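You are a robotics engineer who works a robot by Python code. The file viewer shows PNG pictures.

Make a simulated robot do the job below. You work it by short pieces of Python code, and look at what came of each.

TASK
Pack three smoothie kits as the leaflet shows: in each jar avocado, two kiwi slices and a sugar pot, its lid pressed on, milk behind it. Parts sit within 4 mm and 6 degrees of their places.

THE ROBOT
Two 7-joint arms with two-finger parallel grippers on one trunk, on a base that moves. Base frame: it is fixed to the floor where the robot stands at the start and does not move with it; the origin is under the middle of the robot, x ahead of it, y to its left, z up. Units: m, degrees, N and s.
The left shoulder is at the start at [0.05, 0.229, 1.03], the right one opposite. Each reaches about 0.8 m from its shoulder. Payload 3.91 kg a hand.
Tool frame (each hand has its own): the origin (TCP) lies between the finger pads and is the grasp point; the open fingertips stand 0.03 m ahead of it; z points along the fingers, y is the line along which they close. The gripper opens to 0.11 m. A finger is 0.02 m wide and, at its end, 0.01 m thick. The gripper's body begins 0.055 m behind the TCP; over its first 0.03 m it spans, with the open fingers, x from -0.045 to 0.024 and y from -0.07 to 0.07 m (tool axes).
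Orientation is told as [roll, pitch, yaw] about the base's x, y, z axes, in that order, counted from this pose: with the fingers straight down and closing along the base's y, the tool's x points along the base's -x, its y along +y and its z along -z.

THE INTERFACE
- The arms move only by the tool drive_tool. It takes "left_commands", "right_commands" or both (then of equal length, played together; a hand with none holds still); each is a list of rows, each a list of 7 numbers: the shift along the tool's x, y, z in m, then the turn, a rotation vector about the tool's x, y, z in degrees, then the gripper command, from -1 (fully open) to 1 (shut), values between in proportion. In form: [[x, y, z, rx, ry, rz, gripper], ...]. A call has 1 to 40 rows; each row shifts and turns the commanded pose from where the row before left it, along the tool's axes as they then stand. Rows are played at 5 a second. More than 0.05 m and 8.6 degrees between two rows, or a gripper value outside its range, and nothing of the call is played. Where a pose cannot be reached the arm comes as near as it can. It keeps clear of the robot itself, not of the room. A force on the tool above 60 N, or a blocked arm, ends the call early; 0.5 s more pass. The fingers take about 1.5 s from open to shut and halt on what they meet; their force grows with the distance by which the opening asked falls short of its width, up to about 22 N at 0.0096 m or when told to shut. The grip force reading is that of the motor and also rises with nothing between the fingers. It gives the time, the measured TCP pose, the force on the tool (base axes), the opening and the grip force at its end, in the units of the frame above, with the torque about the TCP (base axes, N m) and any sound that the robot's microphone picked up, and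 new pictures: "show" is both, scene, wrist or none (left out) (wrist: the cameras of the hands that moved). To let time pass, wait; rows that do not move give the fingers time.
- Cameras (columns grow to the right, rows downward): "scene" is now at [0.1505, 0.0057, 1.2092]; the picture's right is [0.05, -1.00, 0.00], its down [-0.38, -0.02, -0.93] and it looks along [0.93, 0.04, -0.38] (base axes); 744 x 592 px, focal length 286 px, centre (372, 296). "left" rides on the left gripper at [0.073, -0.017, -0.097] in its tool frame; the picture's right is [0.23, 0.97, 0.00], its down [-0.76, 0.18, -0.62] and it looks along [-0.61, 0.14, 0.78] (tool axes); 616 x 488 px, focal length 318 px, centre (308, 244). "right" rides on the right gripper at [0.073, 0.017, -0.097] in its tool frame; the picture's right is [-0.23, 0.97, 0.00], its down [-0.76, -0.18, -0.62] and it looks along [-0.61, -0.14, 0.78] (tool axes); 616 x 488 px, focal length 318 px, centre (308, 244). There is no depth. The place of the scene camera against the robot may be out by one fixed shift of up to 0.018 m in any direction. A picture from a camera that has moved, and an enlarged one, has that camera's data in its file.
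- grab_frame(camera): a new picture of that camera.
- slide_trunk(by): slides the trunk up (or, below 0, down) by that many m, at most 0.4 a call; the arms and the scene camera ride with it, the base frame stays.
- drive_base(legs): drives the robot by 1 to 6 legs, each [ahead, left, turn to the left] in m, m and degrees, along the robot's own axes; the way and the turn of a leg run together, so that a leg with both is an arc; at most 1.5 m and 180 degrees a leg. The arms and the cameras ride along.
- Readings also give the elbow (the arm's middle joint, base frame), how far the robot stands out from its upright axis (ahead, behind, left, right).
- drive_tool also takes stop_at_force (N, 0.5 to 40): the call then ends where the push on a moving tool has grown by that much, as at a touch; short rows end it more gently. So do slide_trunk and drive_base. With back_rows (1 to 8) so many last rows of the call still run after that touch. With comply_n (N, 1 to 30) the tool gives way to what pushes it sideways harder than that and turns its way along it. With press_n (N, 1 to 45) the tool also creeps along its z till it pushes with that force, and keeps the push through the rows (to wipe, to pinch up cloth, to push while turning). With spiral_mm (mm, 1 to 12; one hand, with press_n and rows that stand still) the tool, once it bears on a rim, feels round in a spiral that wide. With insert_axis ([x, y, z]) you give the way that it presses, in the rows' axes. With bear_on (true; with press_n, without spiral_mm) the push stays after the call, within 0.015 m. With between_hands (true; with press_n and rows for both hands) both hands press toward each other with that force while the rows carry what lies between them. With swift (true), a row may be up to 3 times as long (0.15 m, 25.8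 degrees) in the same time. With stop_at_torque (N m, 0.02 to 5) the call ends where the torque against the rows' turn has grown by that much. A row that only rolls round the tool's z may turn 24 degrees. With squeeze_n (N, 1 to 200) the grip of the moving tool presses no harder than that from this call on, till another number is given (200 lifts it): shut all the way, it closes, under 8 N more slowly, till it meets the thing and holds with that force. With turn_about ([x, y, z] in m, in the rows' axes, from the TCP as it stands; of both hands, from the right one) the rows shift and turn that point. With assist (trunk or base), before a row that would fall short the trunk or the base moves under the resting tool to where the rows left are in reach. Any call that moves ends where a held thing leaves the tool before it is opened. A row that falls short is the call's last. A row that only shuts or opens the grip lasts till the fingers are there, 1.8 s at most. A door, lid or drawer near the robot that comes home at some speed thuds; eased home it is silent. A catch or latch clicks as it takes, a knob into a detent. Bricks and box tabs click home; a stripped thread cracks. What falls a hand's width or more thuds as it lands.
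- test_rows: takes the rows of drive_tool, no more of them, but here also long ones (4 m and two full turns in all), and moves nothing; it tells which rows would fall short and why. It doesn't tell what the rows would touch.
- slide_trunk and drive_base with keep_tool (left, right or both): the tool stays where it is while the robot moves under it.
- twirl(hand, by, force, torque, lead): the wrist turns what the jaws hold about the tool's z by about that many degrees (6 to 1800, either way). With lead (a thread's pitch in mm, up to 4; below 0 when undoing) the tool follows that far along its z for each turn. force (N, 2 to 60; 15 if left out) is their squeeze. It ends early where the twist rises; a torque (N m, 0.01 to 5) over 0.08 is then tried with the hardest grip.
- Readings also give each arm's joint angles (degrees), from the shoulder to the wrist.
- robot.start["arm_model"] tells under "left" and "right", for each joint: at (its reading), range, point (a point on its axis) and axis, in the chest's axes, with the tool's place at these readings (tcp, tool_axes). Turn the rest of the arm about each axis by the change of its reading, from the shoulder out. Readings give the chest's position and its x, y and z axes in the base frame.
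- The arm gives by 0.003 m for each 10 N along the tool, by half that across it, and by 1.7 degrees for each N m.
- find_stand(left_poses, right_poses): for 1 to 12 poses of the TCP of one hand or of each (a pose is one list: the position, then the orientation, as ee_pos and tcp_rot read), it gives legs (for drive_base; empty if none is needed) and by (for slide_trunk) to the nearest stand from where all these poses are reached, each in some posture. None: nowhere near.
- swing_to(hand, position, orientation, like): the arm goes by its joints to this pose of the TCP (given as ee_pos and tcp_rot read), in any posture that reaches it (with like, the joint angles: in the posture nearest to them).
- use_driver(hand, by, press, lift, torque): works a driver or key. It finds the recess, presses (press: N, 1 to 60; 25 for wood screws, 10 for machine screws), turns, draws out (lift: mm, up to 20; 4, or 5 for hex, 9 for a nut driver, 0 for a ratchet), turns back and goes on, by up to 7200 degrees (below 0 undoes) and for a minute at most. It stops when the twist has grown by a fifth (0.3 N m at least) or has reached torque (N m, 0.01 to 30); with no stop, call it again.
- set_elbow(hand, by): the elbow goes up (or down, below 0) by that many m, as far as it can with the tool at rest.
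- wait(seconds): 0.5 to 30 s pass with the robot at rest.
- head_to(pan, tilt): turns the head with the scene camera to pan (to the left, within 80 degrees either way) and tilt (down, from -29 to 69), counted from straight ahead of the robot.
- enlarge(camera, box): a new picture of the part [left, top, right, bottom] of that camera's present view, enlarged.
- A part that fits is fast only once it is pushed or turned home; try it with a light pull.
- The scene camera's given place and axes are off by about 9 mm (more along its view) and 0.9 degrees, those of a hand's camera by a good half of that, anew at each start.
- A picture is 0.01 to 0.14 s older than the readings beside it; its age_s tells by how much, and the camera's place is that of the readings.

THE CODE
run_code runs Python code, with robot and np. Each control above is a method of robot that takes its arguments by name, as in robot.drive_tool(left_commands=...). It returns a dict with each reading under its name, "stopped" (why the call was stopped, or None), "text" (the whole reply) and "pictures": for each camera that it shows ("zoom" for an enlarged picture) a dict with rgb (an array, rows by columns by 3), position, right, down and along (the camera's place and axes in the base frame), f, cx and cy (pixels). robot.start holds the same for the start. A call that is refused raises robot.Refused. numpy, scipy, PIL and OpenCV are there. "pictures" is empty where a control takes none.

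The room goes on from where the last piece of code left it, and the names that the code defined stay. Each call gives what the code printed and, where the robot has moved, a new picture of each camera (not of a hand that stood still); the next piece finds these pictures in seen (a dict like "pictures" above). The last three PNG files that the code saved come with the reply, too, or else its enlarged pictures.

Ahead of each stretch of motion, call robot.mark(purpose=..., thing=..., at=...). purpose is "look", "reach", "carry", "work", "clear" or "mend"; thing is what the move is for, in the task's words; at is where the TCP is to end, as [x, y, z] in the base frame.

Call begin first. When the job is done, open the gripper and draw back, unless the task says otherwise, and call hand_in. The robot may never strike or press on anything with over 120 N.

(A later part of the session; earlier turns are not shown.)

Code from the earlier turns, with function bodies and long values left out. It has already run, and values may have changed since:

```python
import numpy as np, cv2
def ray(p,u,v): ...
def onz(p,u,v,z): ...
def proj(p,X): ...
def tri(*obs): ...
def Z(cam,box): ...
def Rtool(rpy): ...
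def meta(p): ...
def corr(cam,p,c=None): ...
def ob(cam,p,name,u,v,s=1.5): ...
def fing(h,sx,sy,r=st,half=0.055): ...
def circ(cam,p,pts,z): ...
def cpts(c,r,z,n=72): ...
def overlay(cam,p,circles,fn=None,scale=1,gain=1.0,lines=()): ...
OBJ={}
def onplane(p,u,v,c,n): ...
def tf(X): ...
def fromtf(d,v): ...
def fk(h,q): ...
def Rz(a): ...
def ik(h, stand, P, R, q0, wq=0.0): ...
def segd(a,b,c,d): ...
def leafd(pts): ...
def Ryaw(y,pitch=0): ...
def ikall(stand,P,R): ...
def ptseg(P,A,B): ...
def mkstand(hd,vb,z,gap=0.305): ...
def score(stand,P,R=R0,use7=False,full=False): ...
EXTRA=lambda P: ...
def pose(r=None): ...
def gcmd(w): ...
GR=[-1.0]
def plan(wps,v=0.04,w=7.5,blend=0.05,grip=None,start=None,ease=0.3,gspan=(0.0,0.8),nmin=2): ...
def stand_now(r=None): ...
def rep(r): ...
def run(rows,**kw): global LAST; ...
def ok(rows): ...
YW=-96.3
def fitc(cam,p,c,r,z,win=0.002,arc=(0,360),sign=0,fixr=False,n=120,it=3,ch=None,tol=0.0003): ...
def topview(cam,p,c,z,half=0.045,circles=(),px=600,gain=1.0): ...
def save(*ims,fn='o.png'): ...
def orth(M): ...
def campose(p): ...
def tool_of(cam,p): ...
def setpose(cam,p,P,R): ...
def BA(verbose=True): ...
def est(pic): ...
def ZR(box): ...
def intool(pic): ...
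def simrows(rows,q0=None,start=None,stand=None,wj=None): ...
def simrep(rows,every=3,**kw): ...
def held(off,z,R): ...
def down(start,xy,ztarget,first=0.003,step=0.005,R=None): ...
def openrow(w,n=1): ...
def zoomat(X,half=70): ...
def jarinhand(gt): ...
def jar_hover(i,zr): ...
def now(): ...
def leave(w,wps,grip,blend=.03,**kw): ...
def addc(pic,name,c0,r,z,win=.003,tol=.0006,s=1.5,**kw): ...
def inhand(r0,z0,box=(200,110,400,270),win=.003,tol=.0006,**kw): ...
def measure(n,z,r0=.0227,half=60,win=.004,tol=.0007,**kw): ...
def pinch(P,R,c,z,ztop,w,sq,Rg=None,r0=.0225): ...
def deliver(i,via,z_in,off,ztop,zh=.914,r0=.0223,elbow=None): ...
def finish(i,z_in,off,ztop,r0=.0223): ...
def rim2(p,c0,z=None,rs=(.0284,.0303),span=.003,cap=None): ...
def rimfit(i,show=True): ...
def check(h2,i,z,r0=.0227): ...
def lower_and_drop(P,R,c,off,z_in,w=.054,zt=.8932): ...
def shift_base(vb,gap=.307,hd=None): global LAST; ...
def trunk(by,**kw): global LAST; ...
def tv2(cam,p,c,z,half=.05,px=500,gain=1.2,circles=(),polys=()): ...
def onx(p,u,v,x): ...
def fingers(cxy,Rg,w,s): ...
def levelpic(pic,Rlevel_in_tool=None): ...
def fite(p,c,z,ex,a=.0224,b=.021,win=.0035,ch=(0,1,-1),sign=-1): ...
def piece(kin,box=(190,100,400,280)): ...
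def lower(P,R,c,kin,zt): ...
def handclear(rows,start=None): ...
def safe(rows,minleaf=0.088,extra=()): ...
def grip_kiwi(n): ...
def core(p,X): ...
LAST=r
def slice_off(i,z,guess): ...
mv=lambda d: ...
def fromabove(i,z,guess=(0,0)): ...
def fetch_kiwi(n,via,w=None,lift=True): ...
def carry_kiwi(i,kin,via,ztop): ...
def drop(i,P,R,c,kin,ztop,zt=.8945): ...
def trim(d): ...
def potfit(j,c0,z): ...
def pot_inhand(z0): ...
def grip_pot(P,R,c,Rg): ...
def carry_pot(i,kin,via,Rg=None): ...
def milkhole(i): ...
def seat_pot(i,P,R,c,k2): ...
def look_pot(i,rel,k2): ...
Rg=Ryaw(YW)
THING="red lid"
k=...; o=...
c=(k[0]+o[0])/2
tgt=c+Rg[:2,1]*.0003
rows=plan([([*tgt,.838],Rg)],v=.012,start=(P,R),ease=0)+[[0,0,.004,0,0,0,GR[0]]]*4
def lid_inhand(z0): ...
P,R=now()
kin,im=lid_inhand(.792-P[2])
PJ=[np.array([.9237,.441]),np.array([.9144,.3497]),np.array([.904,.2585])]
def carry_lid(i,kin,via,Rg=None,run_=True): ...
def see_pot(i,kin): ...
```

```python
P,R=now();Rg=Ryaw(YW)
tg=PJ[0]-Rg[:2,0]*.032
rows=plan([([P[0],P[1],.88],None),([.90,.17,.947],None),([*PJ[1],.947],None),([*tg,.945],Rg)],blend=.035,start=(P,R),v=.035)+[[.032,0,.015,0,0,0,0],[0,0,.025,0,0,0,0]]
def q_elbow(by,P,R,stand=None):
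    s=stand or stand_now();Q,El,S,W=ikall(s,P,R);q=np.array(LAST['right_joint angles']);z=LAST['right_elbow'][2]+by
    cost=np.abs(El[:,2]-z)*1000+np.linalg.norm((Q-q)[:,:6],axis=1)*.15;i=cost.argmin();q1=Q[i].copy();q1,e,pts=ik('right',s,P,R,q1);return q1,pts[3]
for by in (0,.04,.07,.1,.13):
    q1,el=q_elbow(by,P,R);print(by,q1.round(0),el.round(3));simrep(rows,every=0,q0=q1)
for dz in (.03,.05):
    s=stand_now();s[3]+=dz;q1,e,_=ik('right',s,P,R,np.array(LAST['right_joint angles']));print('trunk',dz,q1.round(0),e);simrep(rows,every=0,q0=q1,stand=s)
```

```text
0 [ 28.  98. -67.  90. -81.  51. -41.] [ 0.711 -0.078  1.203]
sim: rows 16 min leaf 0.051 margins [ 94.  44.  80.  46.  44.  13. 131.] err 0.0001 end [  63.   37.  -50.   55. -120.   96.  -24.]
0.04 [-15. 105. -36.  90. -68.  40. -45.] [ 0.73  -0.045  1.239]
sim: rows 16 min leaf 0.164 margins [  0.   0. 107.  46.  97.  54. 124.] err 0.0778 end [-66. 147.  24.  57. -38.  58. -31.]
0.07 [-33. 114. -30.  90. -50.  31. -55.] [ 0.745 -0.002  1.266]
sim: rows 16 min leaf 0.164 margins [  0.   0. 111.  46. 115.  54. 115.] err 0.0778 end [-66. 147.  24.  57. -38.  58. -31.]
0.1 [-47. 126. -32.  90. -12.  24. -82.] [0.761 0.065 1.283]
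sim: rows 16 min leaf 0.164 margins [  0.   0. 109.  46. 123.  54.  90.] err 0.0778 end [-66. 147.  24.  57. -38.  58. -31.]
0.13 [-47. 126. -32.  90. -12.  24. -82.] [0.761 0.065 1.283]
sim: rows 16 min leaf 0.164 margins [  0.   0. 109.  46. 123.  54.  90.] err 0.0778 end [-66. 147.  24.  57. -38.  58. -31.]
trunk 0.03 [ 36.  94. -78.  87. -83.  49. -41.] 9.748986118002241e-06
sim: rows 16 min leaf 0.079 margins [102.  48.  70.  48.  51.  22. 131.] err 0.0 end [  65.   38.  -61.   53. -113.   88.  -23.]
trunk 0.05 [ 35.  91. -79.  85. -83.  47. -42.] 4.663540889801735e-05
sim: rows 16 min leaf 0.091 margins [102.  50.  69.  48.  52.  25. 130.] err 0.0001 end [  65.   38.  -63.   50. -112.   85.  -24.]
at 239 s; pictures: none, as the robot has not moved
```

```python
Q,El,S,W=ikall(stand_now(),P,R);print(LAST['right_joint angles'],LAST['right_elbow'])
for q,e in sorted(zip(Q.round(0).tolist(),El.round(3).tolist()),key=lambda t:t[0][0])[::2]: print(q,e)
for dz in (.05,.06):
    s=stand_now();s[3]+=dz;P2=P+[0,0,dz]
    rows2=plan([([.90,.17,.947],Rg),([*PJ[1],.947],None),([*tg,.945],Rg)],blend=.05,start=(P2,R),v=.035)+[[.032,0,.015,0,0,0,0],[0,0,.025,0,0,0,0]]
    print(dz);simrep(rows2,every=3,stand=s,start=(P2,R))
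```

```text
[37.4, 97.3, -75.5, 90.6, -82.9, 52.2, -41.1] [0.7068, -0.0803, 1.1966]
[-178.0, 150.0, -133.0, 90.0, -160.0, 113.0, -76.0] [0.616, 0.033, 0.917]
[-172.0, 81.0, 129.0, 90.0, -77.0, 47.0, -42.0] [0.718, -0.068, 1.216]
[-169.0, 157.0, -127.0, 90.0, -175.0, 115.0, -87.0] [0.619, 0.084, 0.906]
[-163.0, 161.0, -122.0, 90.0, 175.0, 115.0, -95.0] [0.623, 0.119, 0.907]
[-157.0, 164.0, -116.0, 90.0, 165.0, 114.0, -103.0] [0.63, 0.153, 0.912]
[-152.0, 82.0, 113.0, 90.0, -81.0, 51.0, -41.0] [0.711, -0.078, 1.203]
[-147.0, 168.0, -108.0, 90.0, 150.0, 110.0, -114.0] [0.643, 0.201, 0.931]
[-140.0, 170.0, -102.0, 90.0, 141.0, 106.0, -120.0] [0.654, 0.229, 0.95]
[-133.0, 171.0, -96.0, 90.0, 133.0, 101.0, -125.0] [0.666, 0.252, 0.974]
[-126.0, 172.0, -90.0, 90.0, 126.0, 95.0, -130.0] [0.679, 0.271, 1.001]
[-122.0, 172.0, -87.0, 90.0, 122.0, 92.0, -132.0] [0.685, 0.278, 1.016]
[-115.0, 171.0, -81.0, 90.0, 115.0, 86.0, -135.0] [0.699, 0.288, 1.047]
[-108.0, 169.0, -75.0, 90.0, 108.0, 79.0, -138.0] [0.712, 0.293, 1.079]
[-102.0, 167.0, -69.0, 90.0, 102.0, 72.0, -140.0] [0.724, 0.291, 1.112]
[-98.0, 166.0, -66.0, 90.0, 99.0, 69.0, -141.0] [0.73, 0.288, 1.128]
[-92.0, 163.0, -61.0, 90.0, 92.0, 62.0, -141.0] [0.741, 0.277, 1.16]
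[-85.0, 159.0, -56.0, 90.0, 85.0, 54.0, -141.0] [0.75, 0.261, 1.19]
[-79.0, 155.0, -51.0, 90.0, 77.0, 47.0, -140.0] [0.758, 0.239, 1.217]
[-76.0, 153.0, -49.0, 90.0, 73.0, 44.0, -138.0] [0.761, 0.227, 1.229]
[-71.0, 148.0, -44.0, 90.0, 63.0, 37.0, -134.0] [0.765, 0.199, 1.25]
[-65.0, 78.0, 41.0, 90.0, -96.0, 65.0, -41.0] [0.685, -0.104, 1.143]
[-62.0, 140.0, -39.0, 90.0, 42.0, 29.0, -122.0] [0.768, 0.151, 1.273]
[-56.0, 75.0, 35.0, 90.0, -99.0, 69.0, -41.0] [0.679, -0.107, 1.127]
[-53.0, 131.0, -34.0, 90.0, 12.0, 24.0, -100.0] [0.765, 0.099, 1.283]
[-49.0, 72.0, 32.0, 90.0, -102.0, 72.0, -42.0] [0.672, -0.109, 1.111]
[-44.0, 123.0, -31.0, 90.0, -23.0, 25.0, -74.0] [0.758, 0.047, 1.281]
[-41.0, 120.0, -30.0, 90.0, -33.0, 26.0, -66.0] [0.754, 0.03, 1.277]
[-37.0, 117.0, -30.0, 90.0, -42.0, 29.0, -60.0] [0.75, 0.014, 1.272]
[-33.0, 114.0, -30.0, 90.0, -50.0, 31.0, -55.0] [0.745, -0.002, 1.266]
[-28.0, 57.0, 31.0, 90.0, -118.0, 89.0, -48.0] [0.643, -0.093, 1.029]
[-24.0, 54.0, 32.0, 90.0, -122.0, 92.0, -50.0] [0.638, -0.086, 1.014]
[-21.0, 51.0, 33.0, 90.0, -126.0, 95.0, -52.0] [0.634, -0.077, 1.0]
[-15.0, 45.0, 36.0, 90.0, -133.0, 101.0, -57.0] [0.626, -0.055, 0.973]
[-13.0, 43.0, 37.0, 90.0, -137.0, 103.0, -59.0] [0.623, -0.043, 0.961]
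[-7.0, 37.0, 41.0, 90.0, -146.0, 108.0, -65.0] [0.618, -0.015, 0.94]
[-4.0, 35.0, 43.0, 90.0, -150.0, 110.0, -69.0] [0.617, 0.0, 0.931]
[2.0, 30.0, 47.0, 90.0, -160.0, 113.0, -76.0] [0.616, 0.033, 0.917]
[8.0, 25.0, 51.0, 90.0, -170.0, 115.0, -83.0] [0.617, 0.067, 0.908]
[11.0, 23.0, 53.0, 90.0, -175.0, 115.0, -87.0] [0.619, 0.084, 0.906]
[17.0, 19.0, 58.0, 90.0, 175.0, 115.0, -95.0] [0.623, 0.119, 0.907]
[23.0, 16.0, 64.0, 90.0, 165.0, 114.0, -103.0] [0.63, 0.153, 0.912]
[28.0, 98.0, -67.0, 90.0, -81.0, 51.0, -41.0] [0.711, -0.078, 1.203]
[33.0, 12.0, 72.0, 90.0, 150.0, 110.0, -114.0] [0.643, 0.201, 0.931]
[40.0, 10.0, 78.0, 90.0, 141.0, 106.0, -120.0] [0.654, 0.229, 0.95]
[47.0, 9.0, 84.0, 90.0, 133.0, 101.0, -125.0] [0.666, 0.252, 0.974]
[54.0, 8.0, 90.0, 90.0, 126.0, 95.0, -130.0] [0.679, 0.271, 1.001]
[58.0, 8.0, 93.0, 90.0, 122.0, 92.0, -132.0] [0.685, 0.278, 1.016]
[65.0, 9.0, 99.0, 90.0, 115.0, 86.0, -135.0] [0.699, 0.288, 1.047]
[72.0, 11.0, 105.0, 90.0, 108.0, 79.0, -138.0] [0.712, 0.293, 1.079]
[78.0, 13.0, 111.0, 90.0, 102.0, 72.0, -140.0] [0.724, 0.291, 1.112]
[82.0, 98.0, -114.0, 90.0, -89.0, 58.0, -41.0] [0.698, -0.094, 1.174]
[88.0, 17.0, 119.0, 90.0, 92.0, 62.0, -141.0] [0.741, 0.277, 1.16]
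[95.0, 21.0, 124.0, 90.0, 85.0, 54.0, -141.0] [0.75, 0.261, 1.19]
[101.0, 25.0, 129.0, 90.0, 77.0, 47.0, -140.0] [0.758, 0.239, 1.217]
[104.0, 27.0, 131.0, 90.0, 73.0, 44.0, -138.0] [0.761, 0.227, 1.229]
[109.0, 32.0, 136.0, 90.0, 63.0, 37.0, -134.0] [0.765, 0.199, 1.25]
[115.0, 37.0, 139.0, 90.0, 50.0, 31.0, -127.0] [0.768, 0.168, 1.266]
[118.0, 40.0, 141.0, 90.0, 42.0, 29.0, -122.0] [0.768, 0.151, 1.273]
[124.0, 46.0, 145.0, 90.0, 23.0, 25.0, -109.0] [0.767, 0.117, 1.281]
[127.0, 49.0, 146.0, 90.0, 12.0, 24.0, -100.0] [0.765, 0.099, 1.283]
[131.0, 108.0, -148.0, 90.0, -102.0, 72.0, -42.0] [0.672, -0.109, 1.111]
[136.0, 57.0, 149.0, 90.0, -23.0, 25.0, -74.0] [0.758, 0.047, 1.281]
[139.0, 60.0, 150.0, 90.0, -33.0, 26.0, -66.0] [0.754, 0.03, 1.277]
[143.0, 63.0, 150.0, 90.0, -42.0, 29.0, -60.0] [0.75, 0.014, 1.272]
[147.0, 66.0, 150.0, 90.0, -50.0, 31.0, -55.0] [0.745, -0.002, 1.266]
[152.0, 69.0, 149.0, 90.0, -57.0, 34.0, -51.0] [0.741, -0.017, 1.258]
[156.0, 126.0, -148.0, 90.0, -122.0, 92.0, -50.0] [0.638, -0.086, 1.014]
[159.0, 129.0, -147.0, 90.0, -126.0, 95.0, -52.0] [0.634, -0.077, 1.0]
[165.0, 75.0, 144.0, 90.0, -68.0, 40.0, -45.0] [0.73, -0.045, 1.239]
[167.0, 137.0, -143.0, 90.0, -137.0, 103.0, -59.0] [0.623, -0.043, 0.961]
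[173.0, 143.0, -139.0, 90.0, -146.0, 108.0, -65.0] [0.618, -0.015, 0.94]
[176.0, 145.0, -137.0, 90.0, -150.0, 110.0, -69.0] [0.617, 0.0, 0.931]
0.05
0 [ 38.  97. -75.  91. -84.  53. -40.] 0.0 elb [ 0.169 -0.003  1.247] leaf 0.224
3 [ 44.  92. -65.  95. -90.  69. -29.] 0.0 elb [0.18  0.012 1.23 ] leaf 0.19
6 [ 51.  77. -59.  90. -98.  82. -21.] 0.0 elb [0.203 0.073 1.181] leaf 0.168
9 [  59.   59.  -60.   77. -106.   89.  -19.] 0.0 elb [0.212 0.164 1.146] leaf 0.138
12 [  65.   46.  -61.   63. -110.   90.  -20.] 0.0 elb [0.204 0.233 1.14 ] leaf 0.117
14 [  65.   38.  -63.   50. -112.   85.  -24.] 0.0 elb [0.188 0.274 1.127] leaf 0.09
sim: rows 15 min leaf 0.09 margins [104.  50.  72.  48.  52.  25. 132.] err 0.0 end [  65.   38.  -63.   50. -112.   85.  -24.]
0.06
0 [ 38.  97. -75.  91. -84.  53. -40.] 0.0 elb [ 0.17  -0.003  1.257] leaf 0.226
3 [ 43.  91. -65.  95. -91.  68. -29.] 0.0 elb [0.181 0.015 1.236] leaf 0.191
6 [ 50.  76. -60.  89. -99.  81. -21.] 0.0 elb [0.204 0.076 1.187] leaf 0.168
9 [  58.   58.  -61.   76. -106.   88.  -19.] 0.0 elb [0.212 0.165 1.154] leaf 0.141
12 [  64.   46.  -62.   63. -110.   89.  -20.] 0.0 elb [0.203 0.233 1.147] leaf 0.122
14 [  64.   37.  -64.   49. -112.   84.  -24.] 0.0 elb [0.186 0.276 1.134] leaf 0.095
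sim: rows 15 min leaf 0.095 margins [104.  50.  72.  47.  52.  26. 132.] err 0.0 end [  64.   37.  -64.   49. -112.   84.  -24.]
at 239 s; pictures: none, as the robot has not moved
```

```python
robot.mark(purpose="carry",thing=THING,at=[*PJ[0],.906])
r=trunk(.052)
HOV=carry_lid(0,kin,lambda P:[([.90,.16,.947],Ryaw(YW)),([*PJ[1],.947],None)])
```

```text
t 239.8 stop None pos [0.8979 0.0657 0.8774] rot [-0.2, 0.2, -96.3] F [0.1, -1.0, 0.9] T [0.0, 0.01, 0.01] w 0.0224 21.8 
  q [37.8, 97.2, -76.0, 90.5, -83.0, 52.1, -41.0] elb [ 0.172 -0.003  1.251] leaf 0.23 chest [ 0.265   0.2246 50.9501  1.2315]
hand to leaflet 0.047
sim: rows 15 min leaf 0.092 margins [104.  50.  72.  48.  52.  25. 132.] err 0.0 end [  65.   38.  -64.   50. -112.   85.  -24.]
t 242.9 stop None pos [0.9215 0.4089 0.9448] rot [0.1, -0.1, -96.2] F [0.3, -0.7, -0.6] T [0.02, -0.01, 0.03] w 0.0224 22.1 
  q [64.3, 45.8, -61.4, 62.6, -110.2, 90.2, -20.5] elb [0.203 0.234 1.141] leaf 0.118 chest [ 0.2648  0.2244 50.9501  1.2315]
  * right joints allow a turn about the tool's z of : [200.0, -150.0]
in hand: rim (array([0.0022, 0.0002]), 0.0333, np.float64(0.79)) (array([ 0.0012, -0.0004]), np.float64(0.032332707056331886), np.float64(0.79)) z by size -0.0369 (array([ 0.0011, -0.0004]), 0.0333, np.float64(0.57)) knob (array([ 0.0021, -0.001 ]), 0.01195, np.float64(0.93))
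pot (array([0.9233, 0.4409]), 0.0275, np.float64(0.86)) (array([0.9233, 0.4409]), np.float64(0.02750482781194244), np.float64(0.83)) hole (array([1.0009, 0.4327]), 0.022, np.float64(0.91)) [0.9217 0.4094 0.9447]
at 243 s; pictures: scene, right, left, o.png
```

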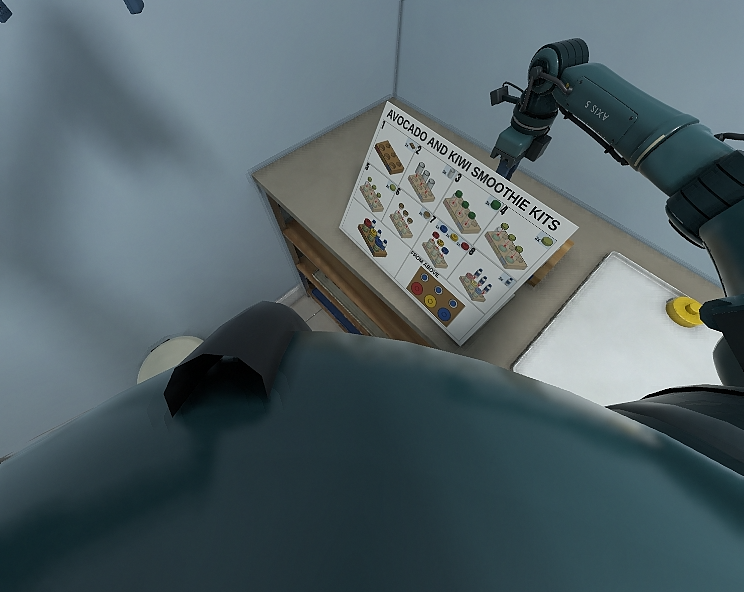

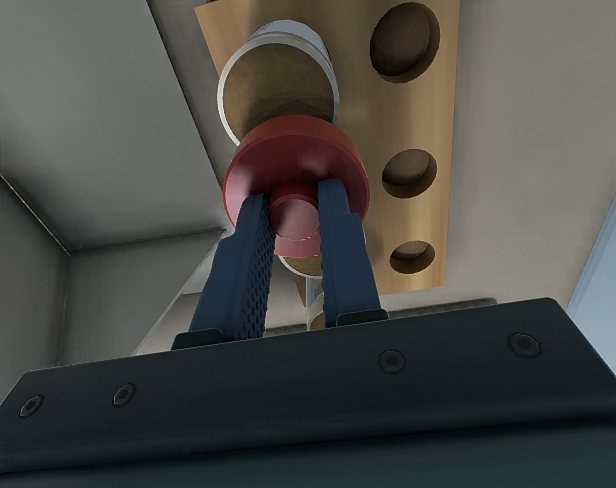

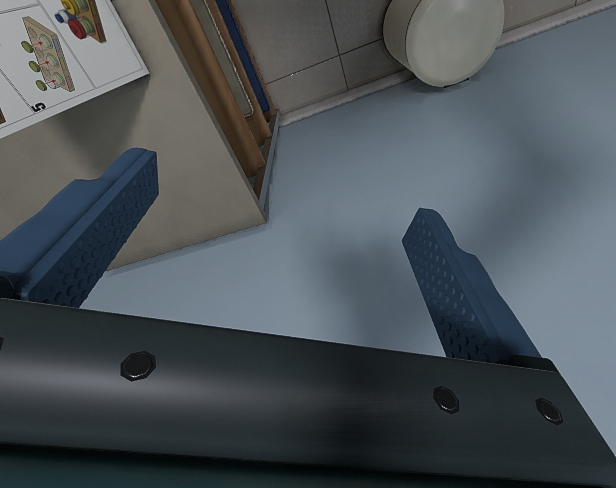

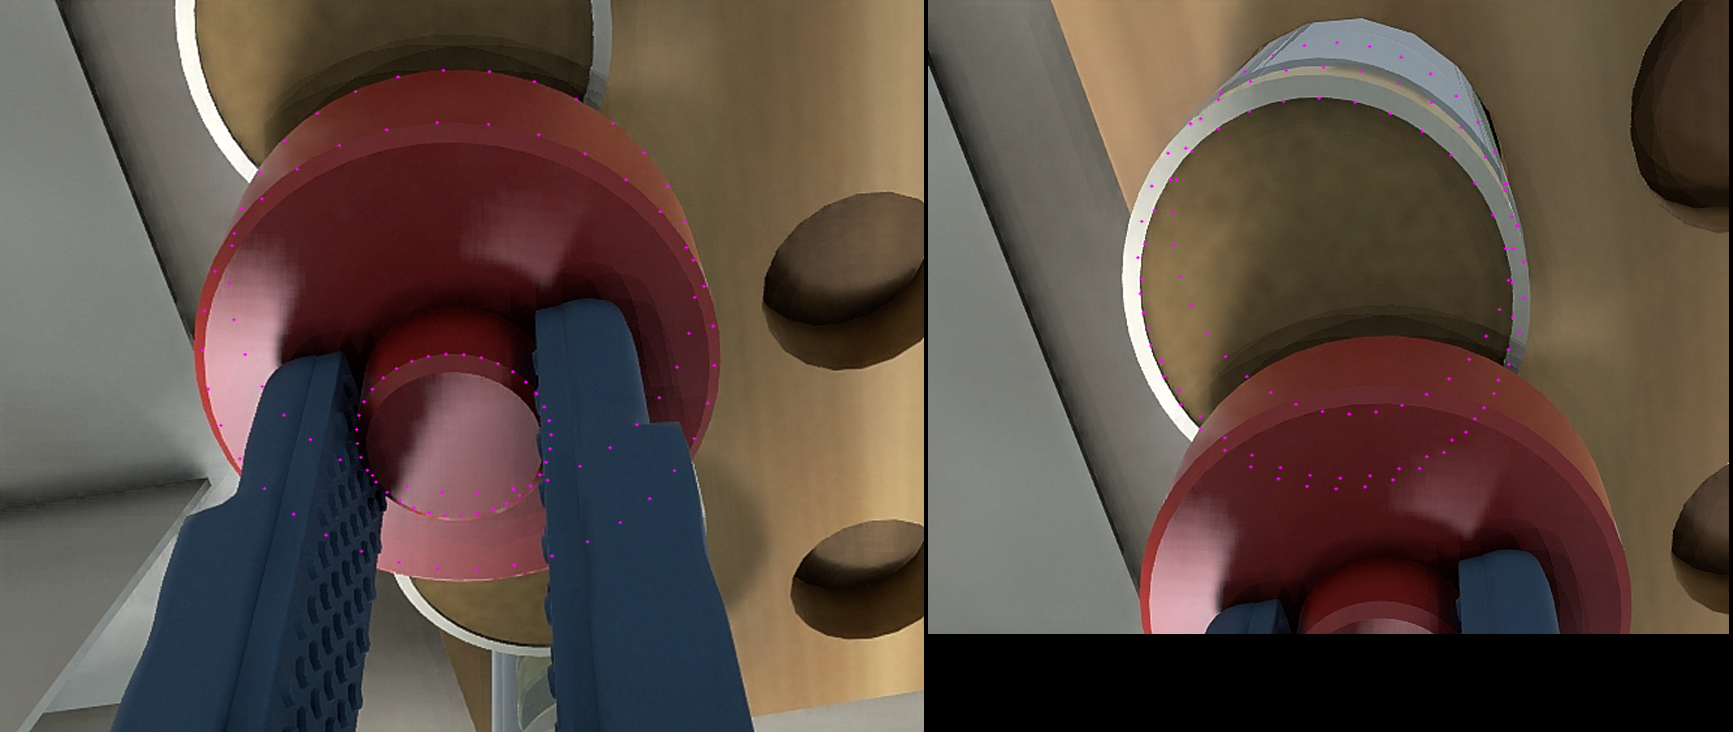

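```python
P,R,c,_,rel=HOV;Rg=Ryaw(YW);KB=kin+[0,0,.0205]   # lid's lower edge centre in tool axes
def lid_err(i,rel,KB):
    m=milkhole(i);P,R=now();X=P+R@KB;e=X[:2]-(m[0]+rel)
    print('lid edge z',round(X[2],4),'lid-pot mm',(e*1000).round(1),m[2],'tilt',np.degrees(R[:2,2]).round(2))
    h=ZR([205,75,395,225]);save(overlay('right',h,[(m[0]+rel,.0302,.845),(m[0]+rel,.0302,.83),(m[0]+rel,.0302,.815)],gain=1.5,scale=1.4));return P,R,e,X[2]
tg=c-(Rg@KB)[:2]
r=run(plan([([*tg,.940],Rg),([*tg,.9305],None)],v=.014,blend=.012,start=(P,R)))
P,R,e,zb=lid_err(0,rel,KB)
```

```text
t 244.2 stop None pos [0.9239 0.4423 0.9305] rot [0.1, -0.1, -96.3] F [0.4, 0.2, 0.6] T [0.0, 0.01, 0.02] w 0.0224 22.4 
  q [66.2, 38.6, -62.7, 52.7, -111.9, 88.0, -22.7] elb [0.189 0.273 1.137] leaf 0.103 chest [ 0.2648  0.2245 50.9501  1.2315]
  * right joints allow a turn about the tool's z of : [200.0, -150.0]
lid edge z 0.876 lid-pot mm [0.9 1.1] 1.0 tilt [ 0.12 -0.07]
at 244 s; pictures: scene, right, o.png
```

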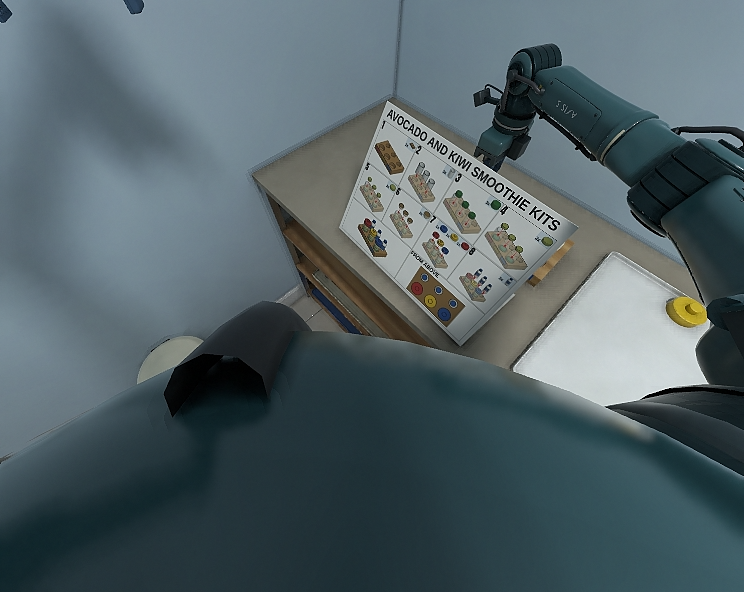

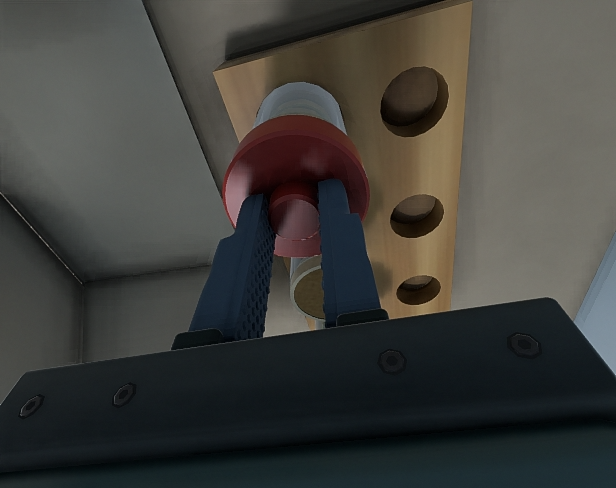

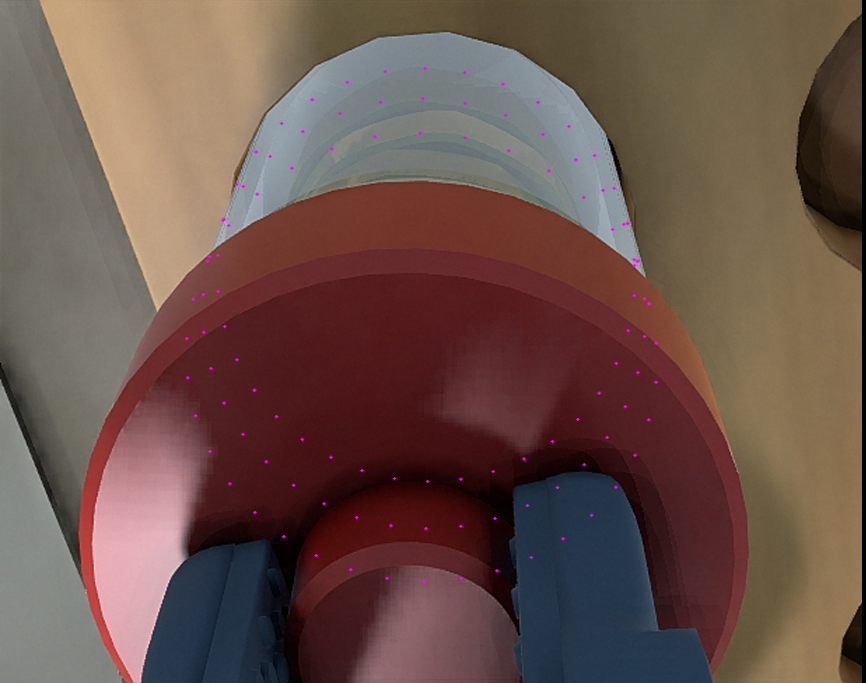

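```python
r=run(down((P,R),P[:2]-e+[.0002,0],.902,first=.002,step=.004),stop_at_force=4)
P,R,e,zb=lid_err(0,rel,KB)
```

```text
t 246.2 stop stopped in row 8 (right hand): the force on the tool changed by as much as was asked; the commanded pose now lies on the row's line, as far along as the tool got pos [0.9216 0.4416 0.906 ] rot [0.1, 0.0, -96.3] F [1.5, 0.7, 0.6] T [0.07, -0.04, -0.02] w 0.0224 22.2 
  q [64.5, 37.8, -63.1, 51.0, -112.2, 85.3, -23.3] elb [0.188 0.275 1.128] leaf 0.091 chest [ 0.2648  0.2245 50.9545  1.2314]
  * right joints allow a turn about the tool's z of : [200.0, -150.0]
  * heard : snap
  * stopped in row 8 (right hand) : the force on the tool changed by as much as was asked; the commanded pose now lies on the row's line, as far along as the tool got
lid edge z 0.8532 lid-pot mm [0.1 0.7] 1.0 tilt [0.16 0.01]
at 246 s; pictures: scene, right, o.png
```

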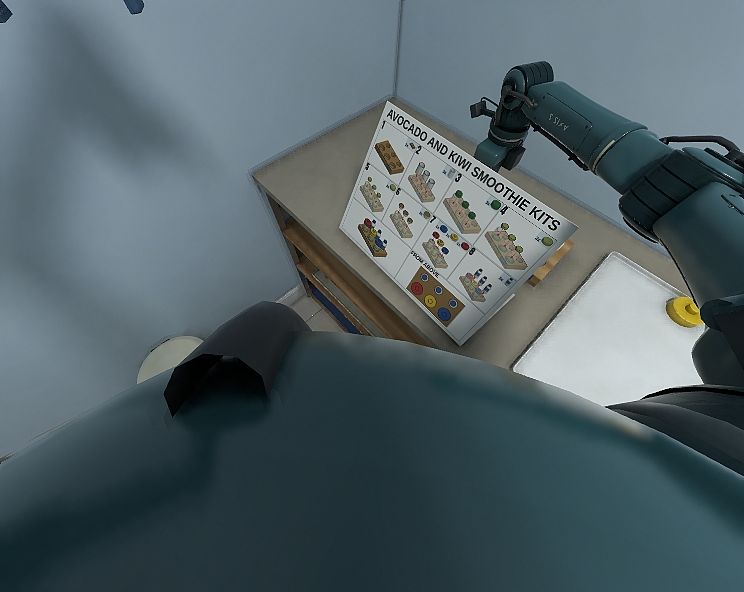

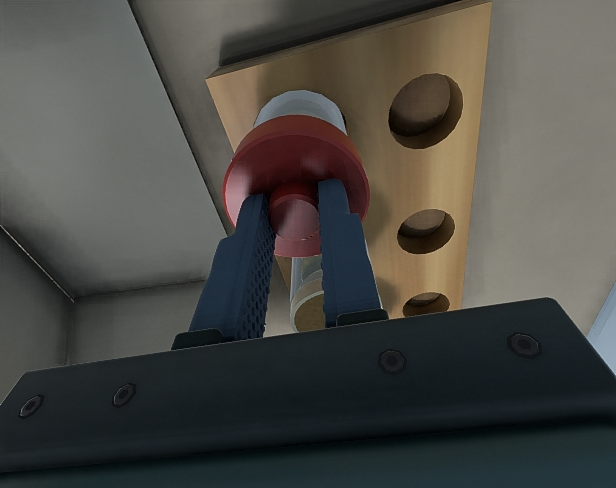

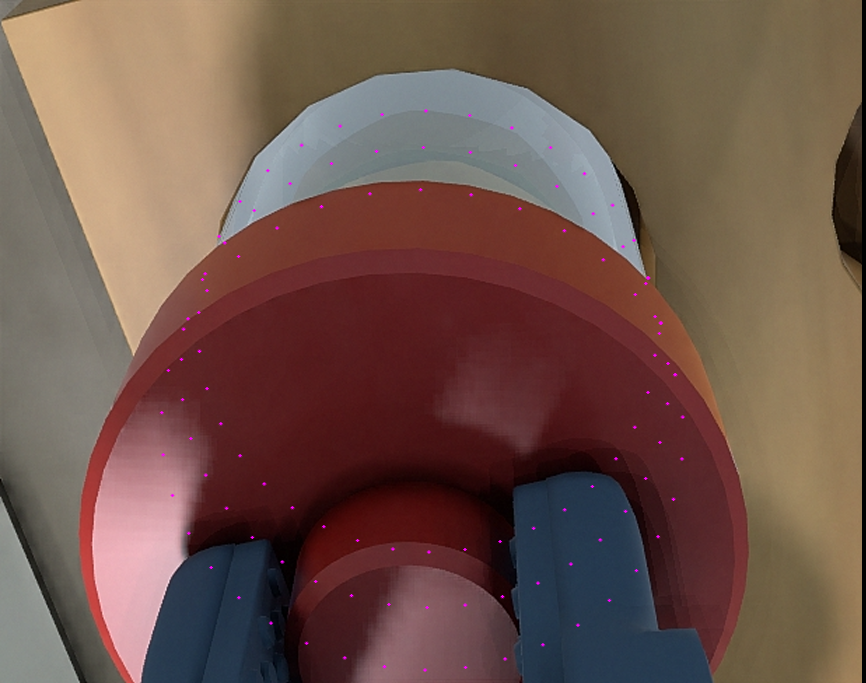

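```python
robot.mark(purpose="work",thing=THING,at=[*P[:2],.905])
h0=ZR([205,75,395,225])
r=run([[0,0,0,0,0,0,1.0]]*5,press_n=20)
P,R,e,zb=lid_err(0,rel,KB);print(r['text'])
```

```text
t 247.4 stop None pos [0.9218 0.4418 0.9056] rot [0.1, -0.1, -96.3] F [0.7, -3.0, 19.8] T [-0.08, 0.0, -0.03] w 0.0225 21.8 
  q [64.6, 37.1, -63.2, 49.5, -112.2, 85.1, -24.1] elb [0.188 0.278 1.132] leaf 0.094 chest [ 0.2629  0.224  50.9501  1.2305]
  * left_mean force : [-0.24, 0.05, 0.0]
  * right_mean force : [1.37, -1.13, 14.16]
  * right joints allow a turn about the tool's z of : [200.0, -150.0]
lid edge z 0.8528 lid-pot mm [0.3 0.8] 1.0 tilt [ 0.13 -0.06]
time_s: 247.4
left_ee_pos: [0.4449, 0.7587, 1.2652]
left_tcp_rot: [0.0, -0.2, 51.0]
left_wrist_force: [0.6, -0.5, -0.2]
left_mean force: [-0.24, 0.05, 0.0]
left_torque: [-0.01, 0.01, 0.02]
left_grip_width: 0.1101
left_finger_force: 0.0
left_joint angles: [113.4, 29.2, -87.3, 67.4, -76.0, 110.6, -138.7]
left_elbow: [0.1758, 0.6912, 1.3432]
right_ee_pos: [0.9218, 0.4418, 0.9056]
right_tcp_rot: [0.1, -0.1, -96.3]
right_wrist_force: [0.7, -3.0, 19.8]
right_mean force: [1.37, -1.13, 14.16]
right_torque: [-0.08, 0.0, -0.03]
right_grip_width: 0.0225
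right_finger_force: 21.8
right_joint angles: [64.6, 37.1, -63.2, 49.5, -112.2, 85.1, -24.1]
right_elbow: [0.7585, 0.1959, 1.132]
right joints allow a turn about the tool's z of: [200.0, -150.0]
trunk travel left (down, up): [-0.451, 0.052]
robot x, y, heading: [0.2638, 0.2237, 50.5]
stands out: [0.679, 0.295, 0.428, 0.47]
chest position: [0.2629, 0.224, 1.2305]
chest axes: [[0.63, 0.7766, 0.0022], [-0.7766, 0.63, -0.0011], [-0.0022, -0.001, 1.0]]
head pan, tilt: [-10.0, 62.0]
at 247 s; pictures: scene, o.png
```

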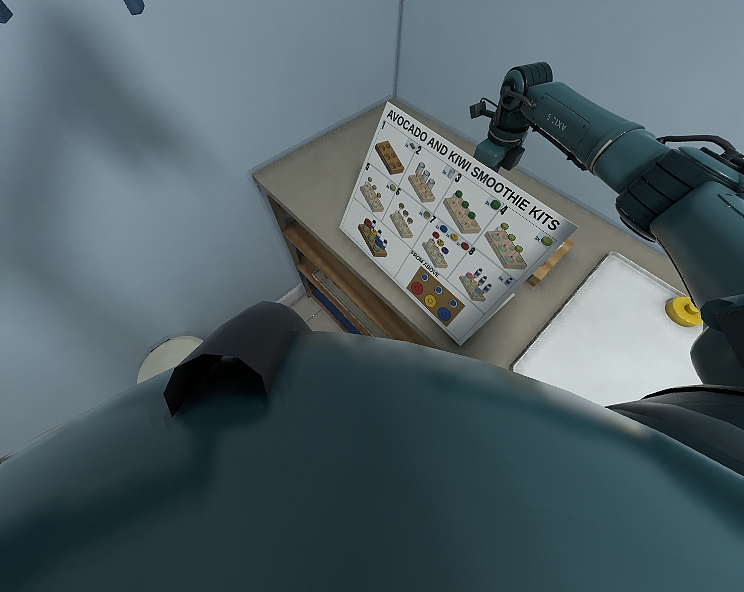

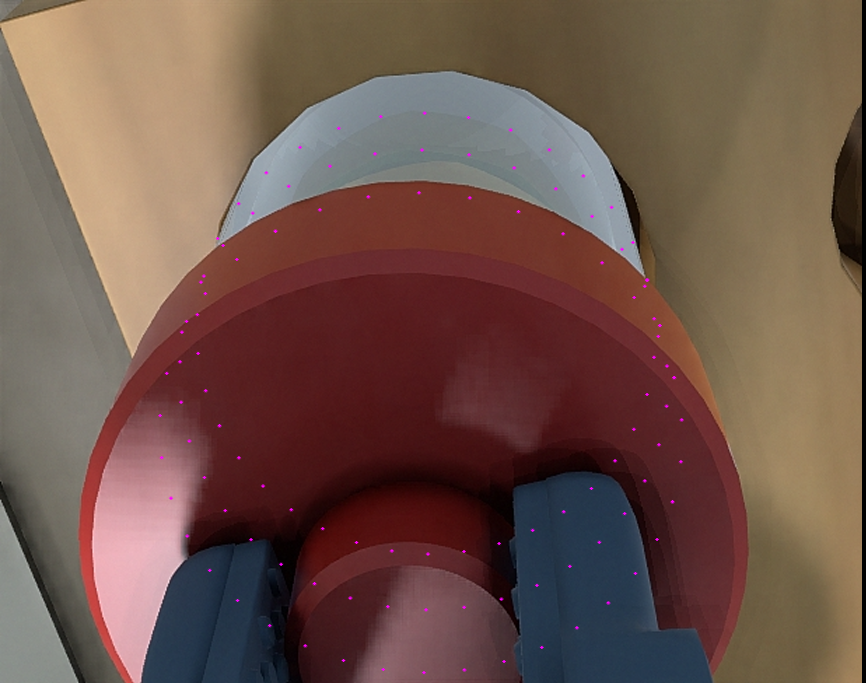

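```python
r=robot.wait(seconds=.5);LAST=r;rep(r)
fz=r['right_mean force'][2];h0=ZR([205,60,395,210]);z0=now()[0][2]
up=.004+max(fz,0)*.0003
r=run([[0,0,-up/2,0,0,0,1.0]]*2+[[0,0,0,0,0,0,1.0]]*2)
h1=ZR([205,60,395,210]);print('rise mm',round((now()[0][2]-z0)*1000,1))
save(overlay('right',h0,[],gain=1.5,scale=1.3),overlay('right',h1,[],gain=1.5,scale=1.3))
```

```text
t 247.9 stop None pos [0.9218 0.442  0.9056] rot [0.1, -0.1, -96.3] F [0.0, -3.4, 20.5] T [-0.13, -0.01, 0.01] w 0.0224 21.4 
  q [64.7, 37.1, -63.2, 49.6, -112.2, 85.1, -24.0] elb [0.188 0.278 1.132] leaf 0.094 chest [ 0.263   0.224  50.9501  1.2304]
  * left_mean force : [0.05, 0.32, -0.04]
  * right_mean force : [0.65, -2.81, 20.83]
t 248.8 stop None pos [0.9219 0.4418 0.9058] rot [0.1, 0.0, -96.3] F [1.5, 1.1, 1.0] T [0.16, -0.12, -0.04] w 0.0224 21.9 
  q [64.6, 37.7, -63.2, 50.7, -112.1, 85.3, -23.5] elb [0.189 0.276 1.128] leaf 0.091 chest [ 0.2642  0.2243 50.9581  1.2301]
  * left_mean force : [-0.21, -0.24, -0.35]
  * right_mean force : [1.36, 0.65, 2.46]
  * right joints allow a turn about the tool's z of : [200.0, -150.0]
rise mm 0.2
at 249 s; pictures: scene, o.png
```

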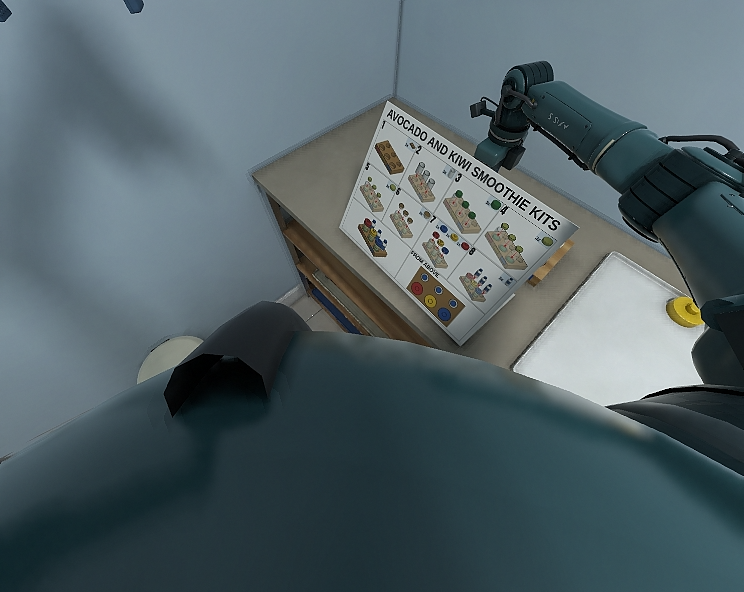

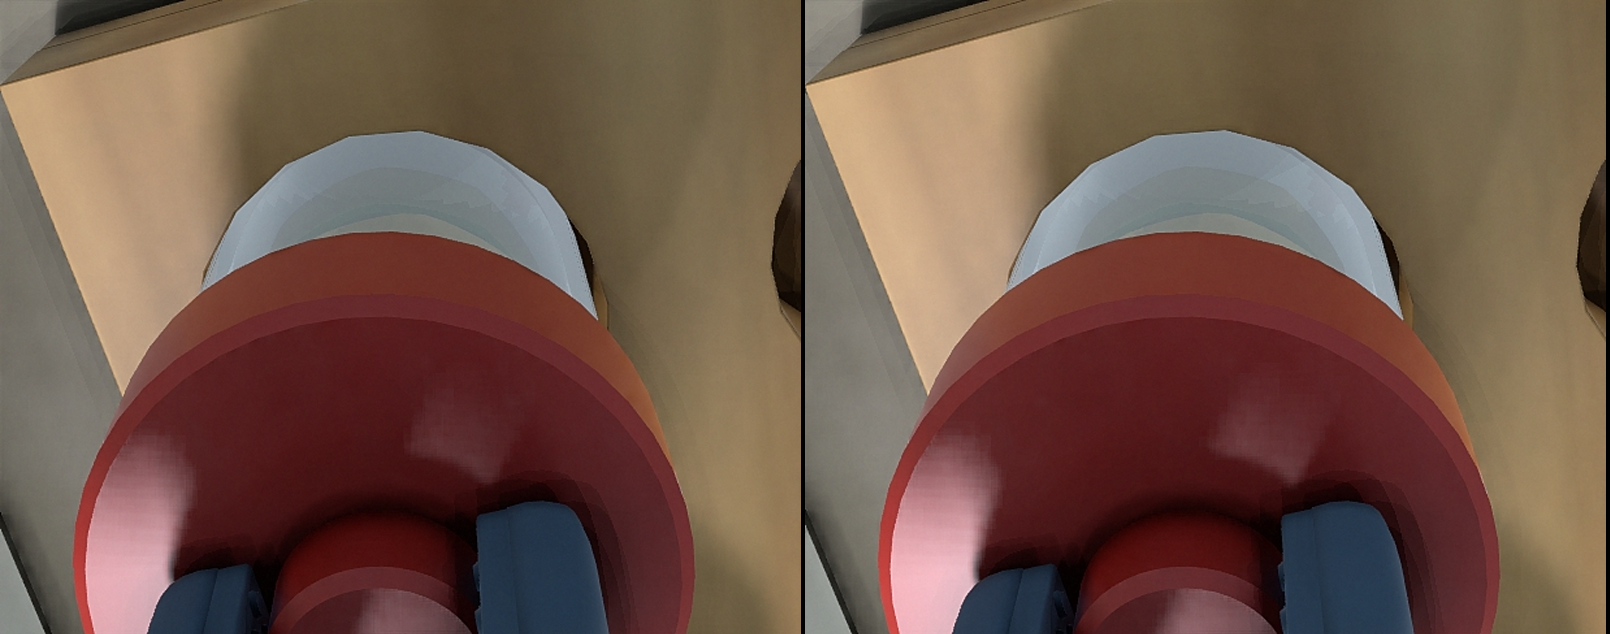

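```python
r=run([[0,0,-.0022,0,0,0,1.0]]*2+[[0,0,0,0,0,0,1.0]]*2)
h1=ZR([205,60,395,210]);print('rise mm',round((now()[0][2]-z0)*1000,1))
save(overlay('right',h0,[],gain=1.5,scale=1.3),overlay('right',h1,[],gain=1.5,scale=1.3))
```

```text
t 249.7 stop None pos [0.9233 0.4419 0.9085] rot [0.3, -0.3, -96.3] F [1.6, 0.2, -2.3] T [0.02, -0.18, 0.02] w 0.0224 22.0 
  q [64.7, 37.9, -63.4, 51.3, -112.1, 85.8, -23.0] elb [0.191 0.272 1.13 ] leaf 0.094 chest [ 0.2646  0.2244 50.9501  1.2302]
  * left_mean force : [-0.19, -0.11, 0.04]
  * right_mean force : [1.64, 0.55, -2.84]
  * right joints allow a turn about the tool's z of : [200.0, -150.0]
rise mm 2.5
at 250 s; pictures: scene, o.png
```

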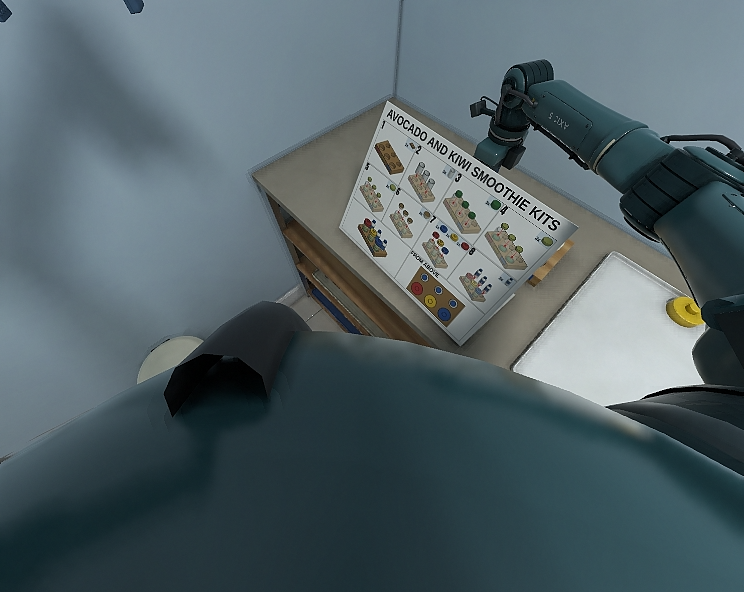

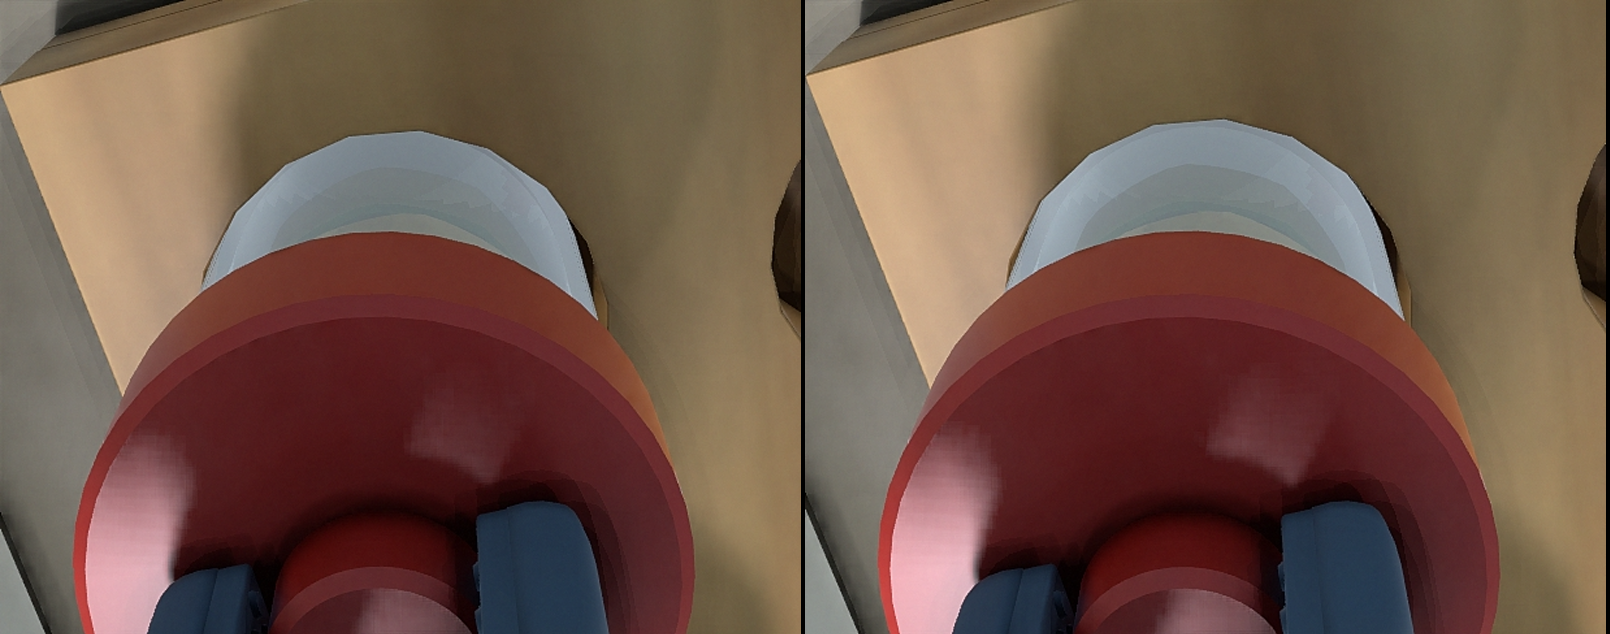

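```python
r=run([[0,0,.003,0,0,0,1.0]]*2+[[0,0,0,0,0,0,1.0]])
P,R,e,zb=lid_err(0,rel,KB)
Rg=Ryaw(YW)
def to_lid(name,via,Rg,z=.858,go=True):
    P,R=now();g=GR[0];GR[0]=gcmd(.038)
    rows=openrow(.038)+plan([([P[0],P[1],.94],R)]+via+[([*OBJ[name][:2],z+.025],Rg),([*OBJ[name][:2],z],None)],blend=.03,start=(P,R));GR[0]=g
    if not safe(rows,extra=[[0,0,z-.8245,0,0,0,0]]) or not go: print('NOT RUN');simrep(rows+[[0,0,z-.8245,0,0,0,0]]);return
    robot.mark(purpose="reach",thing=THING,at=[*OBJ[name][:2],.825])
    r=run(rows);return see_lid(name)
def see_lid(name):
    j=zoomat(OBJ[name]-[0,0,.012],90);P,R=est(j);print(P)
    k=fitc('right',j,OBJ[name],.01195,.8048,win=.003,tol=.0003);o=fitc('right',j,k[0],.0333,.792,win=.003,tol=.0003);print(k,o)
    save(overlay('right',j,[(k[0],k[1],.8048),(o[0],o[1],.792),(o[0],o[1],.772)],gain=1.2,scale=1.3));return P,R,k,o
THING="yellow lid"
H=to_lid('yel',[([.93,.30,.94],None),([.98,.05,.91],None)],Ryaw(YW),go=False)
```

```text
t 250.4 stop None pos [0.9212 0.4414 0.907 ] rot [0.2, 0.0, -96.4] F [2.6, 0.4, 4.4] T [0.05, -0.12, 0.01] w 0.0224 22.1 
  q [64.5, 37.8, -63.3, 51.0, -112.0, 85.3, -23.3] elb [0.188 0.273 1.128] leaf 0.092 chest [ 0.2639  0.2242 50.9501  1.2303]
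  * right joints allow a turn about the tool's z of : [200.0, -150.0]
lid edge z 0.8538 lid-pot mm [-0.   0.3] 1.0 tilt [ 0.16 -0.06]
hand to leaflet 0.047
sim: rows 19 min leaf 0.092 margins [97. 57. 80. 23. 52. 26. 81.] err 0.0001 end [ 31.  73. -67.  25. -64.  63. -91.]
NOT RUN
0 [  65.   38.  -63.   51. -112.   85.  -23.] 0.0 elb [0.188 0.273 1.128] leaf 0.092
3 [  63.   49.  -61.   65. -109.   89.  -21.] 0.0 elb [0.207 0.214 1.14 ] leaf 0.122
6 [  54.   67.  -59.   78. -103.   85.  -25.] 0.0 elb [0.21  0.115 1.159] leaf 0.162
9 [ 45.  81. -59.  78. -94.  75. -37.] 0.0 elb [0.197 0.051 1.19 ] leaf 0.215
12 [ 37.  89. -62.  69. -82.  66. -54.] 0.0 elb [0.185 0.021 1.217] leaf 0.282
15 [ 32.  87. -67.  47. -67.  63. -79.] 0.0 elb [0.186 0.025 1.203] leaf 0.32
18 [ 31.  73. -67.  25. -64.  63. -91.] 0.0 elb [0.192 0.065 1.143] leaf 0.275
sim: rows 19 min leaf 0.092 margins [97. 57. 80. 23. 52. 26. 81.] err 0.0001 end [ 31.  73. -67.  25. -64.  63. -91.]
at 250 s; pictures: scene, o.png
```

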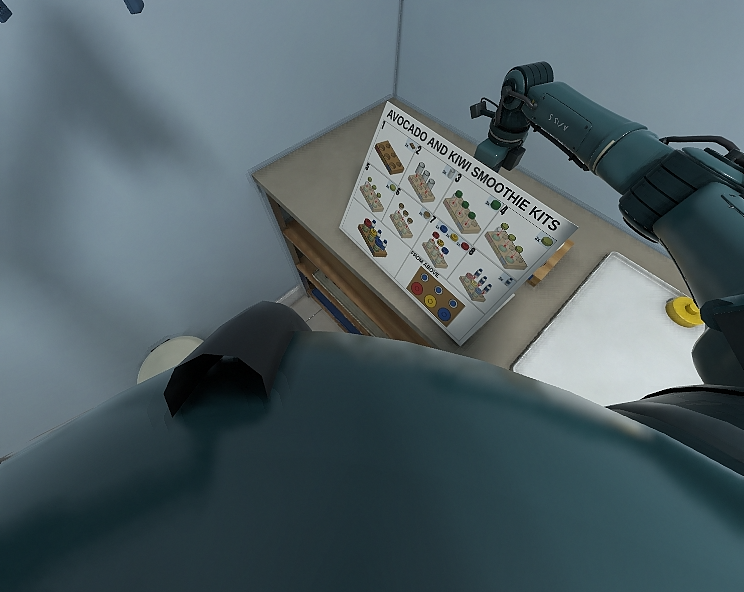

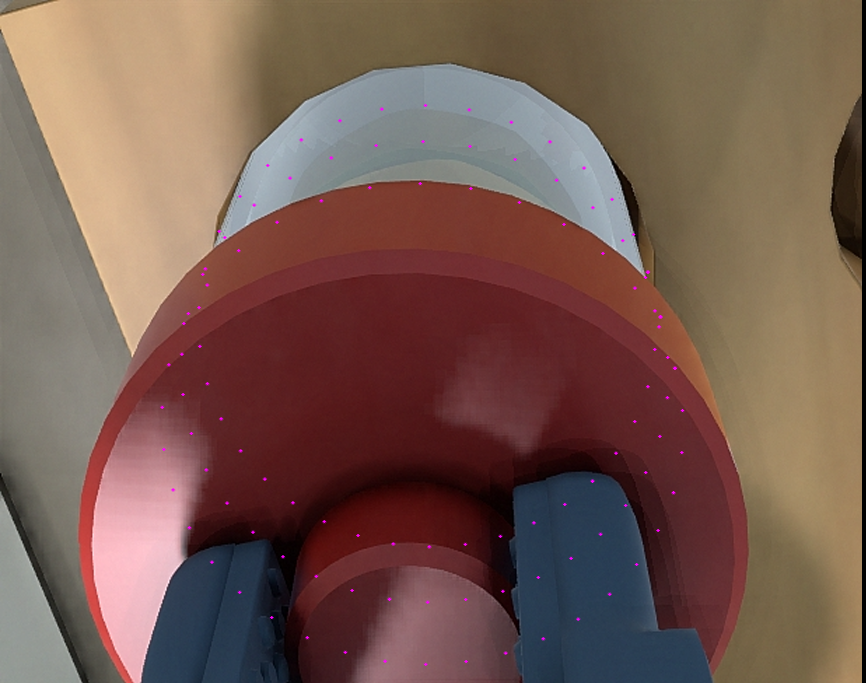

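```python
r=run([[0,0,0,0,0,0,1.0]]*4,press_n=18)
P,R,e,zb=lid_err(0,rel,KB)
```

```text
t 251.4 stop None pos [0.9212 0.4416 0.9068] rot [0.2, 0.0, -96.4] F [2.0, -1.3, 16.9] T [-0.13, -0.01, 0.03] w 0.0224 22.5 
  q [64.6, 37.4, -63.3, 50.2, -112.1, 85.2, -23.7] elb [0.187 0.275 1.13 ] leaf 0.093 chest [ 0.2626  0.2238 50.9501  1.2308]
  * left_mean force : [-0.05, 0.13, -0.05]
  * right_mean force : [1.28, -1.31, 13.96]
  * right joints allow a turn about the tool's z of : [200.0, -150.0]
lid edge z 0.8537 lid-pot mm [-0.   0.5] 1.0 tilt [ 0.16 -0.07]
at 251 s; pictures: scene, o.png
```

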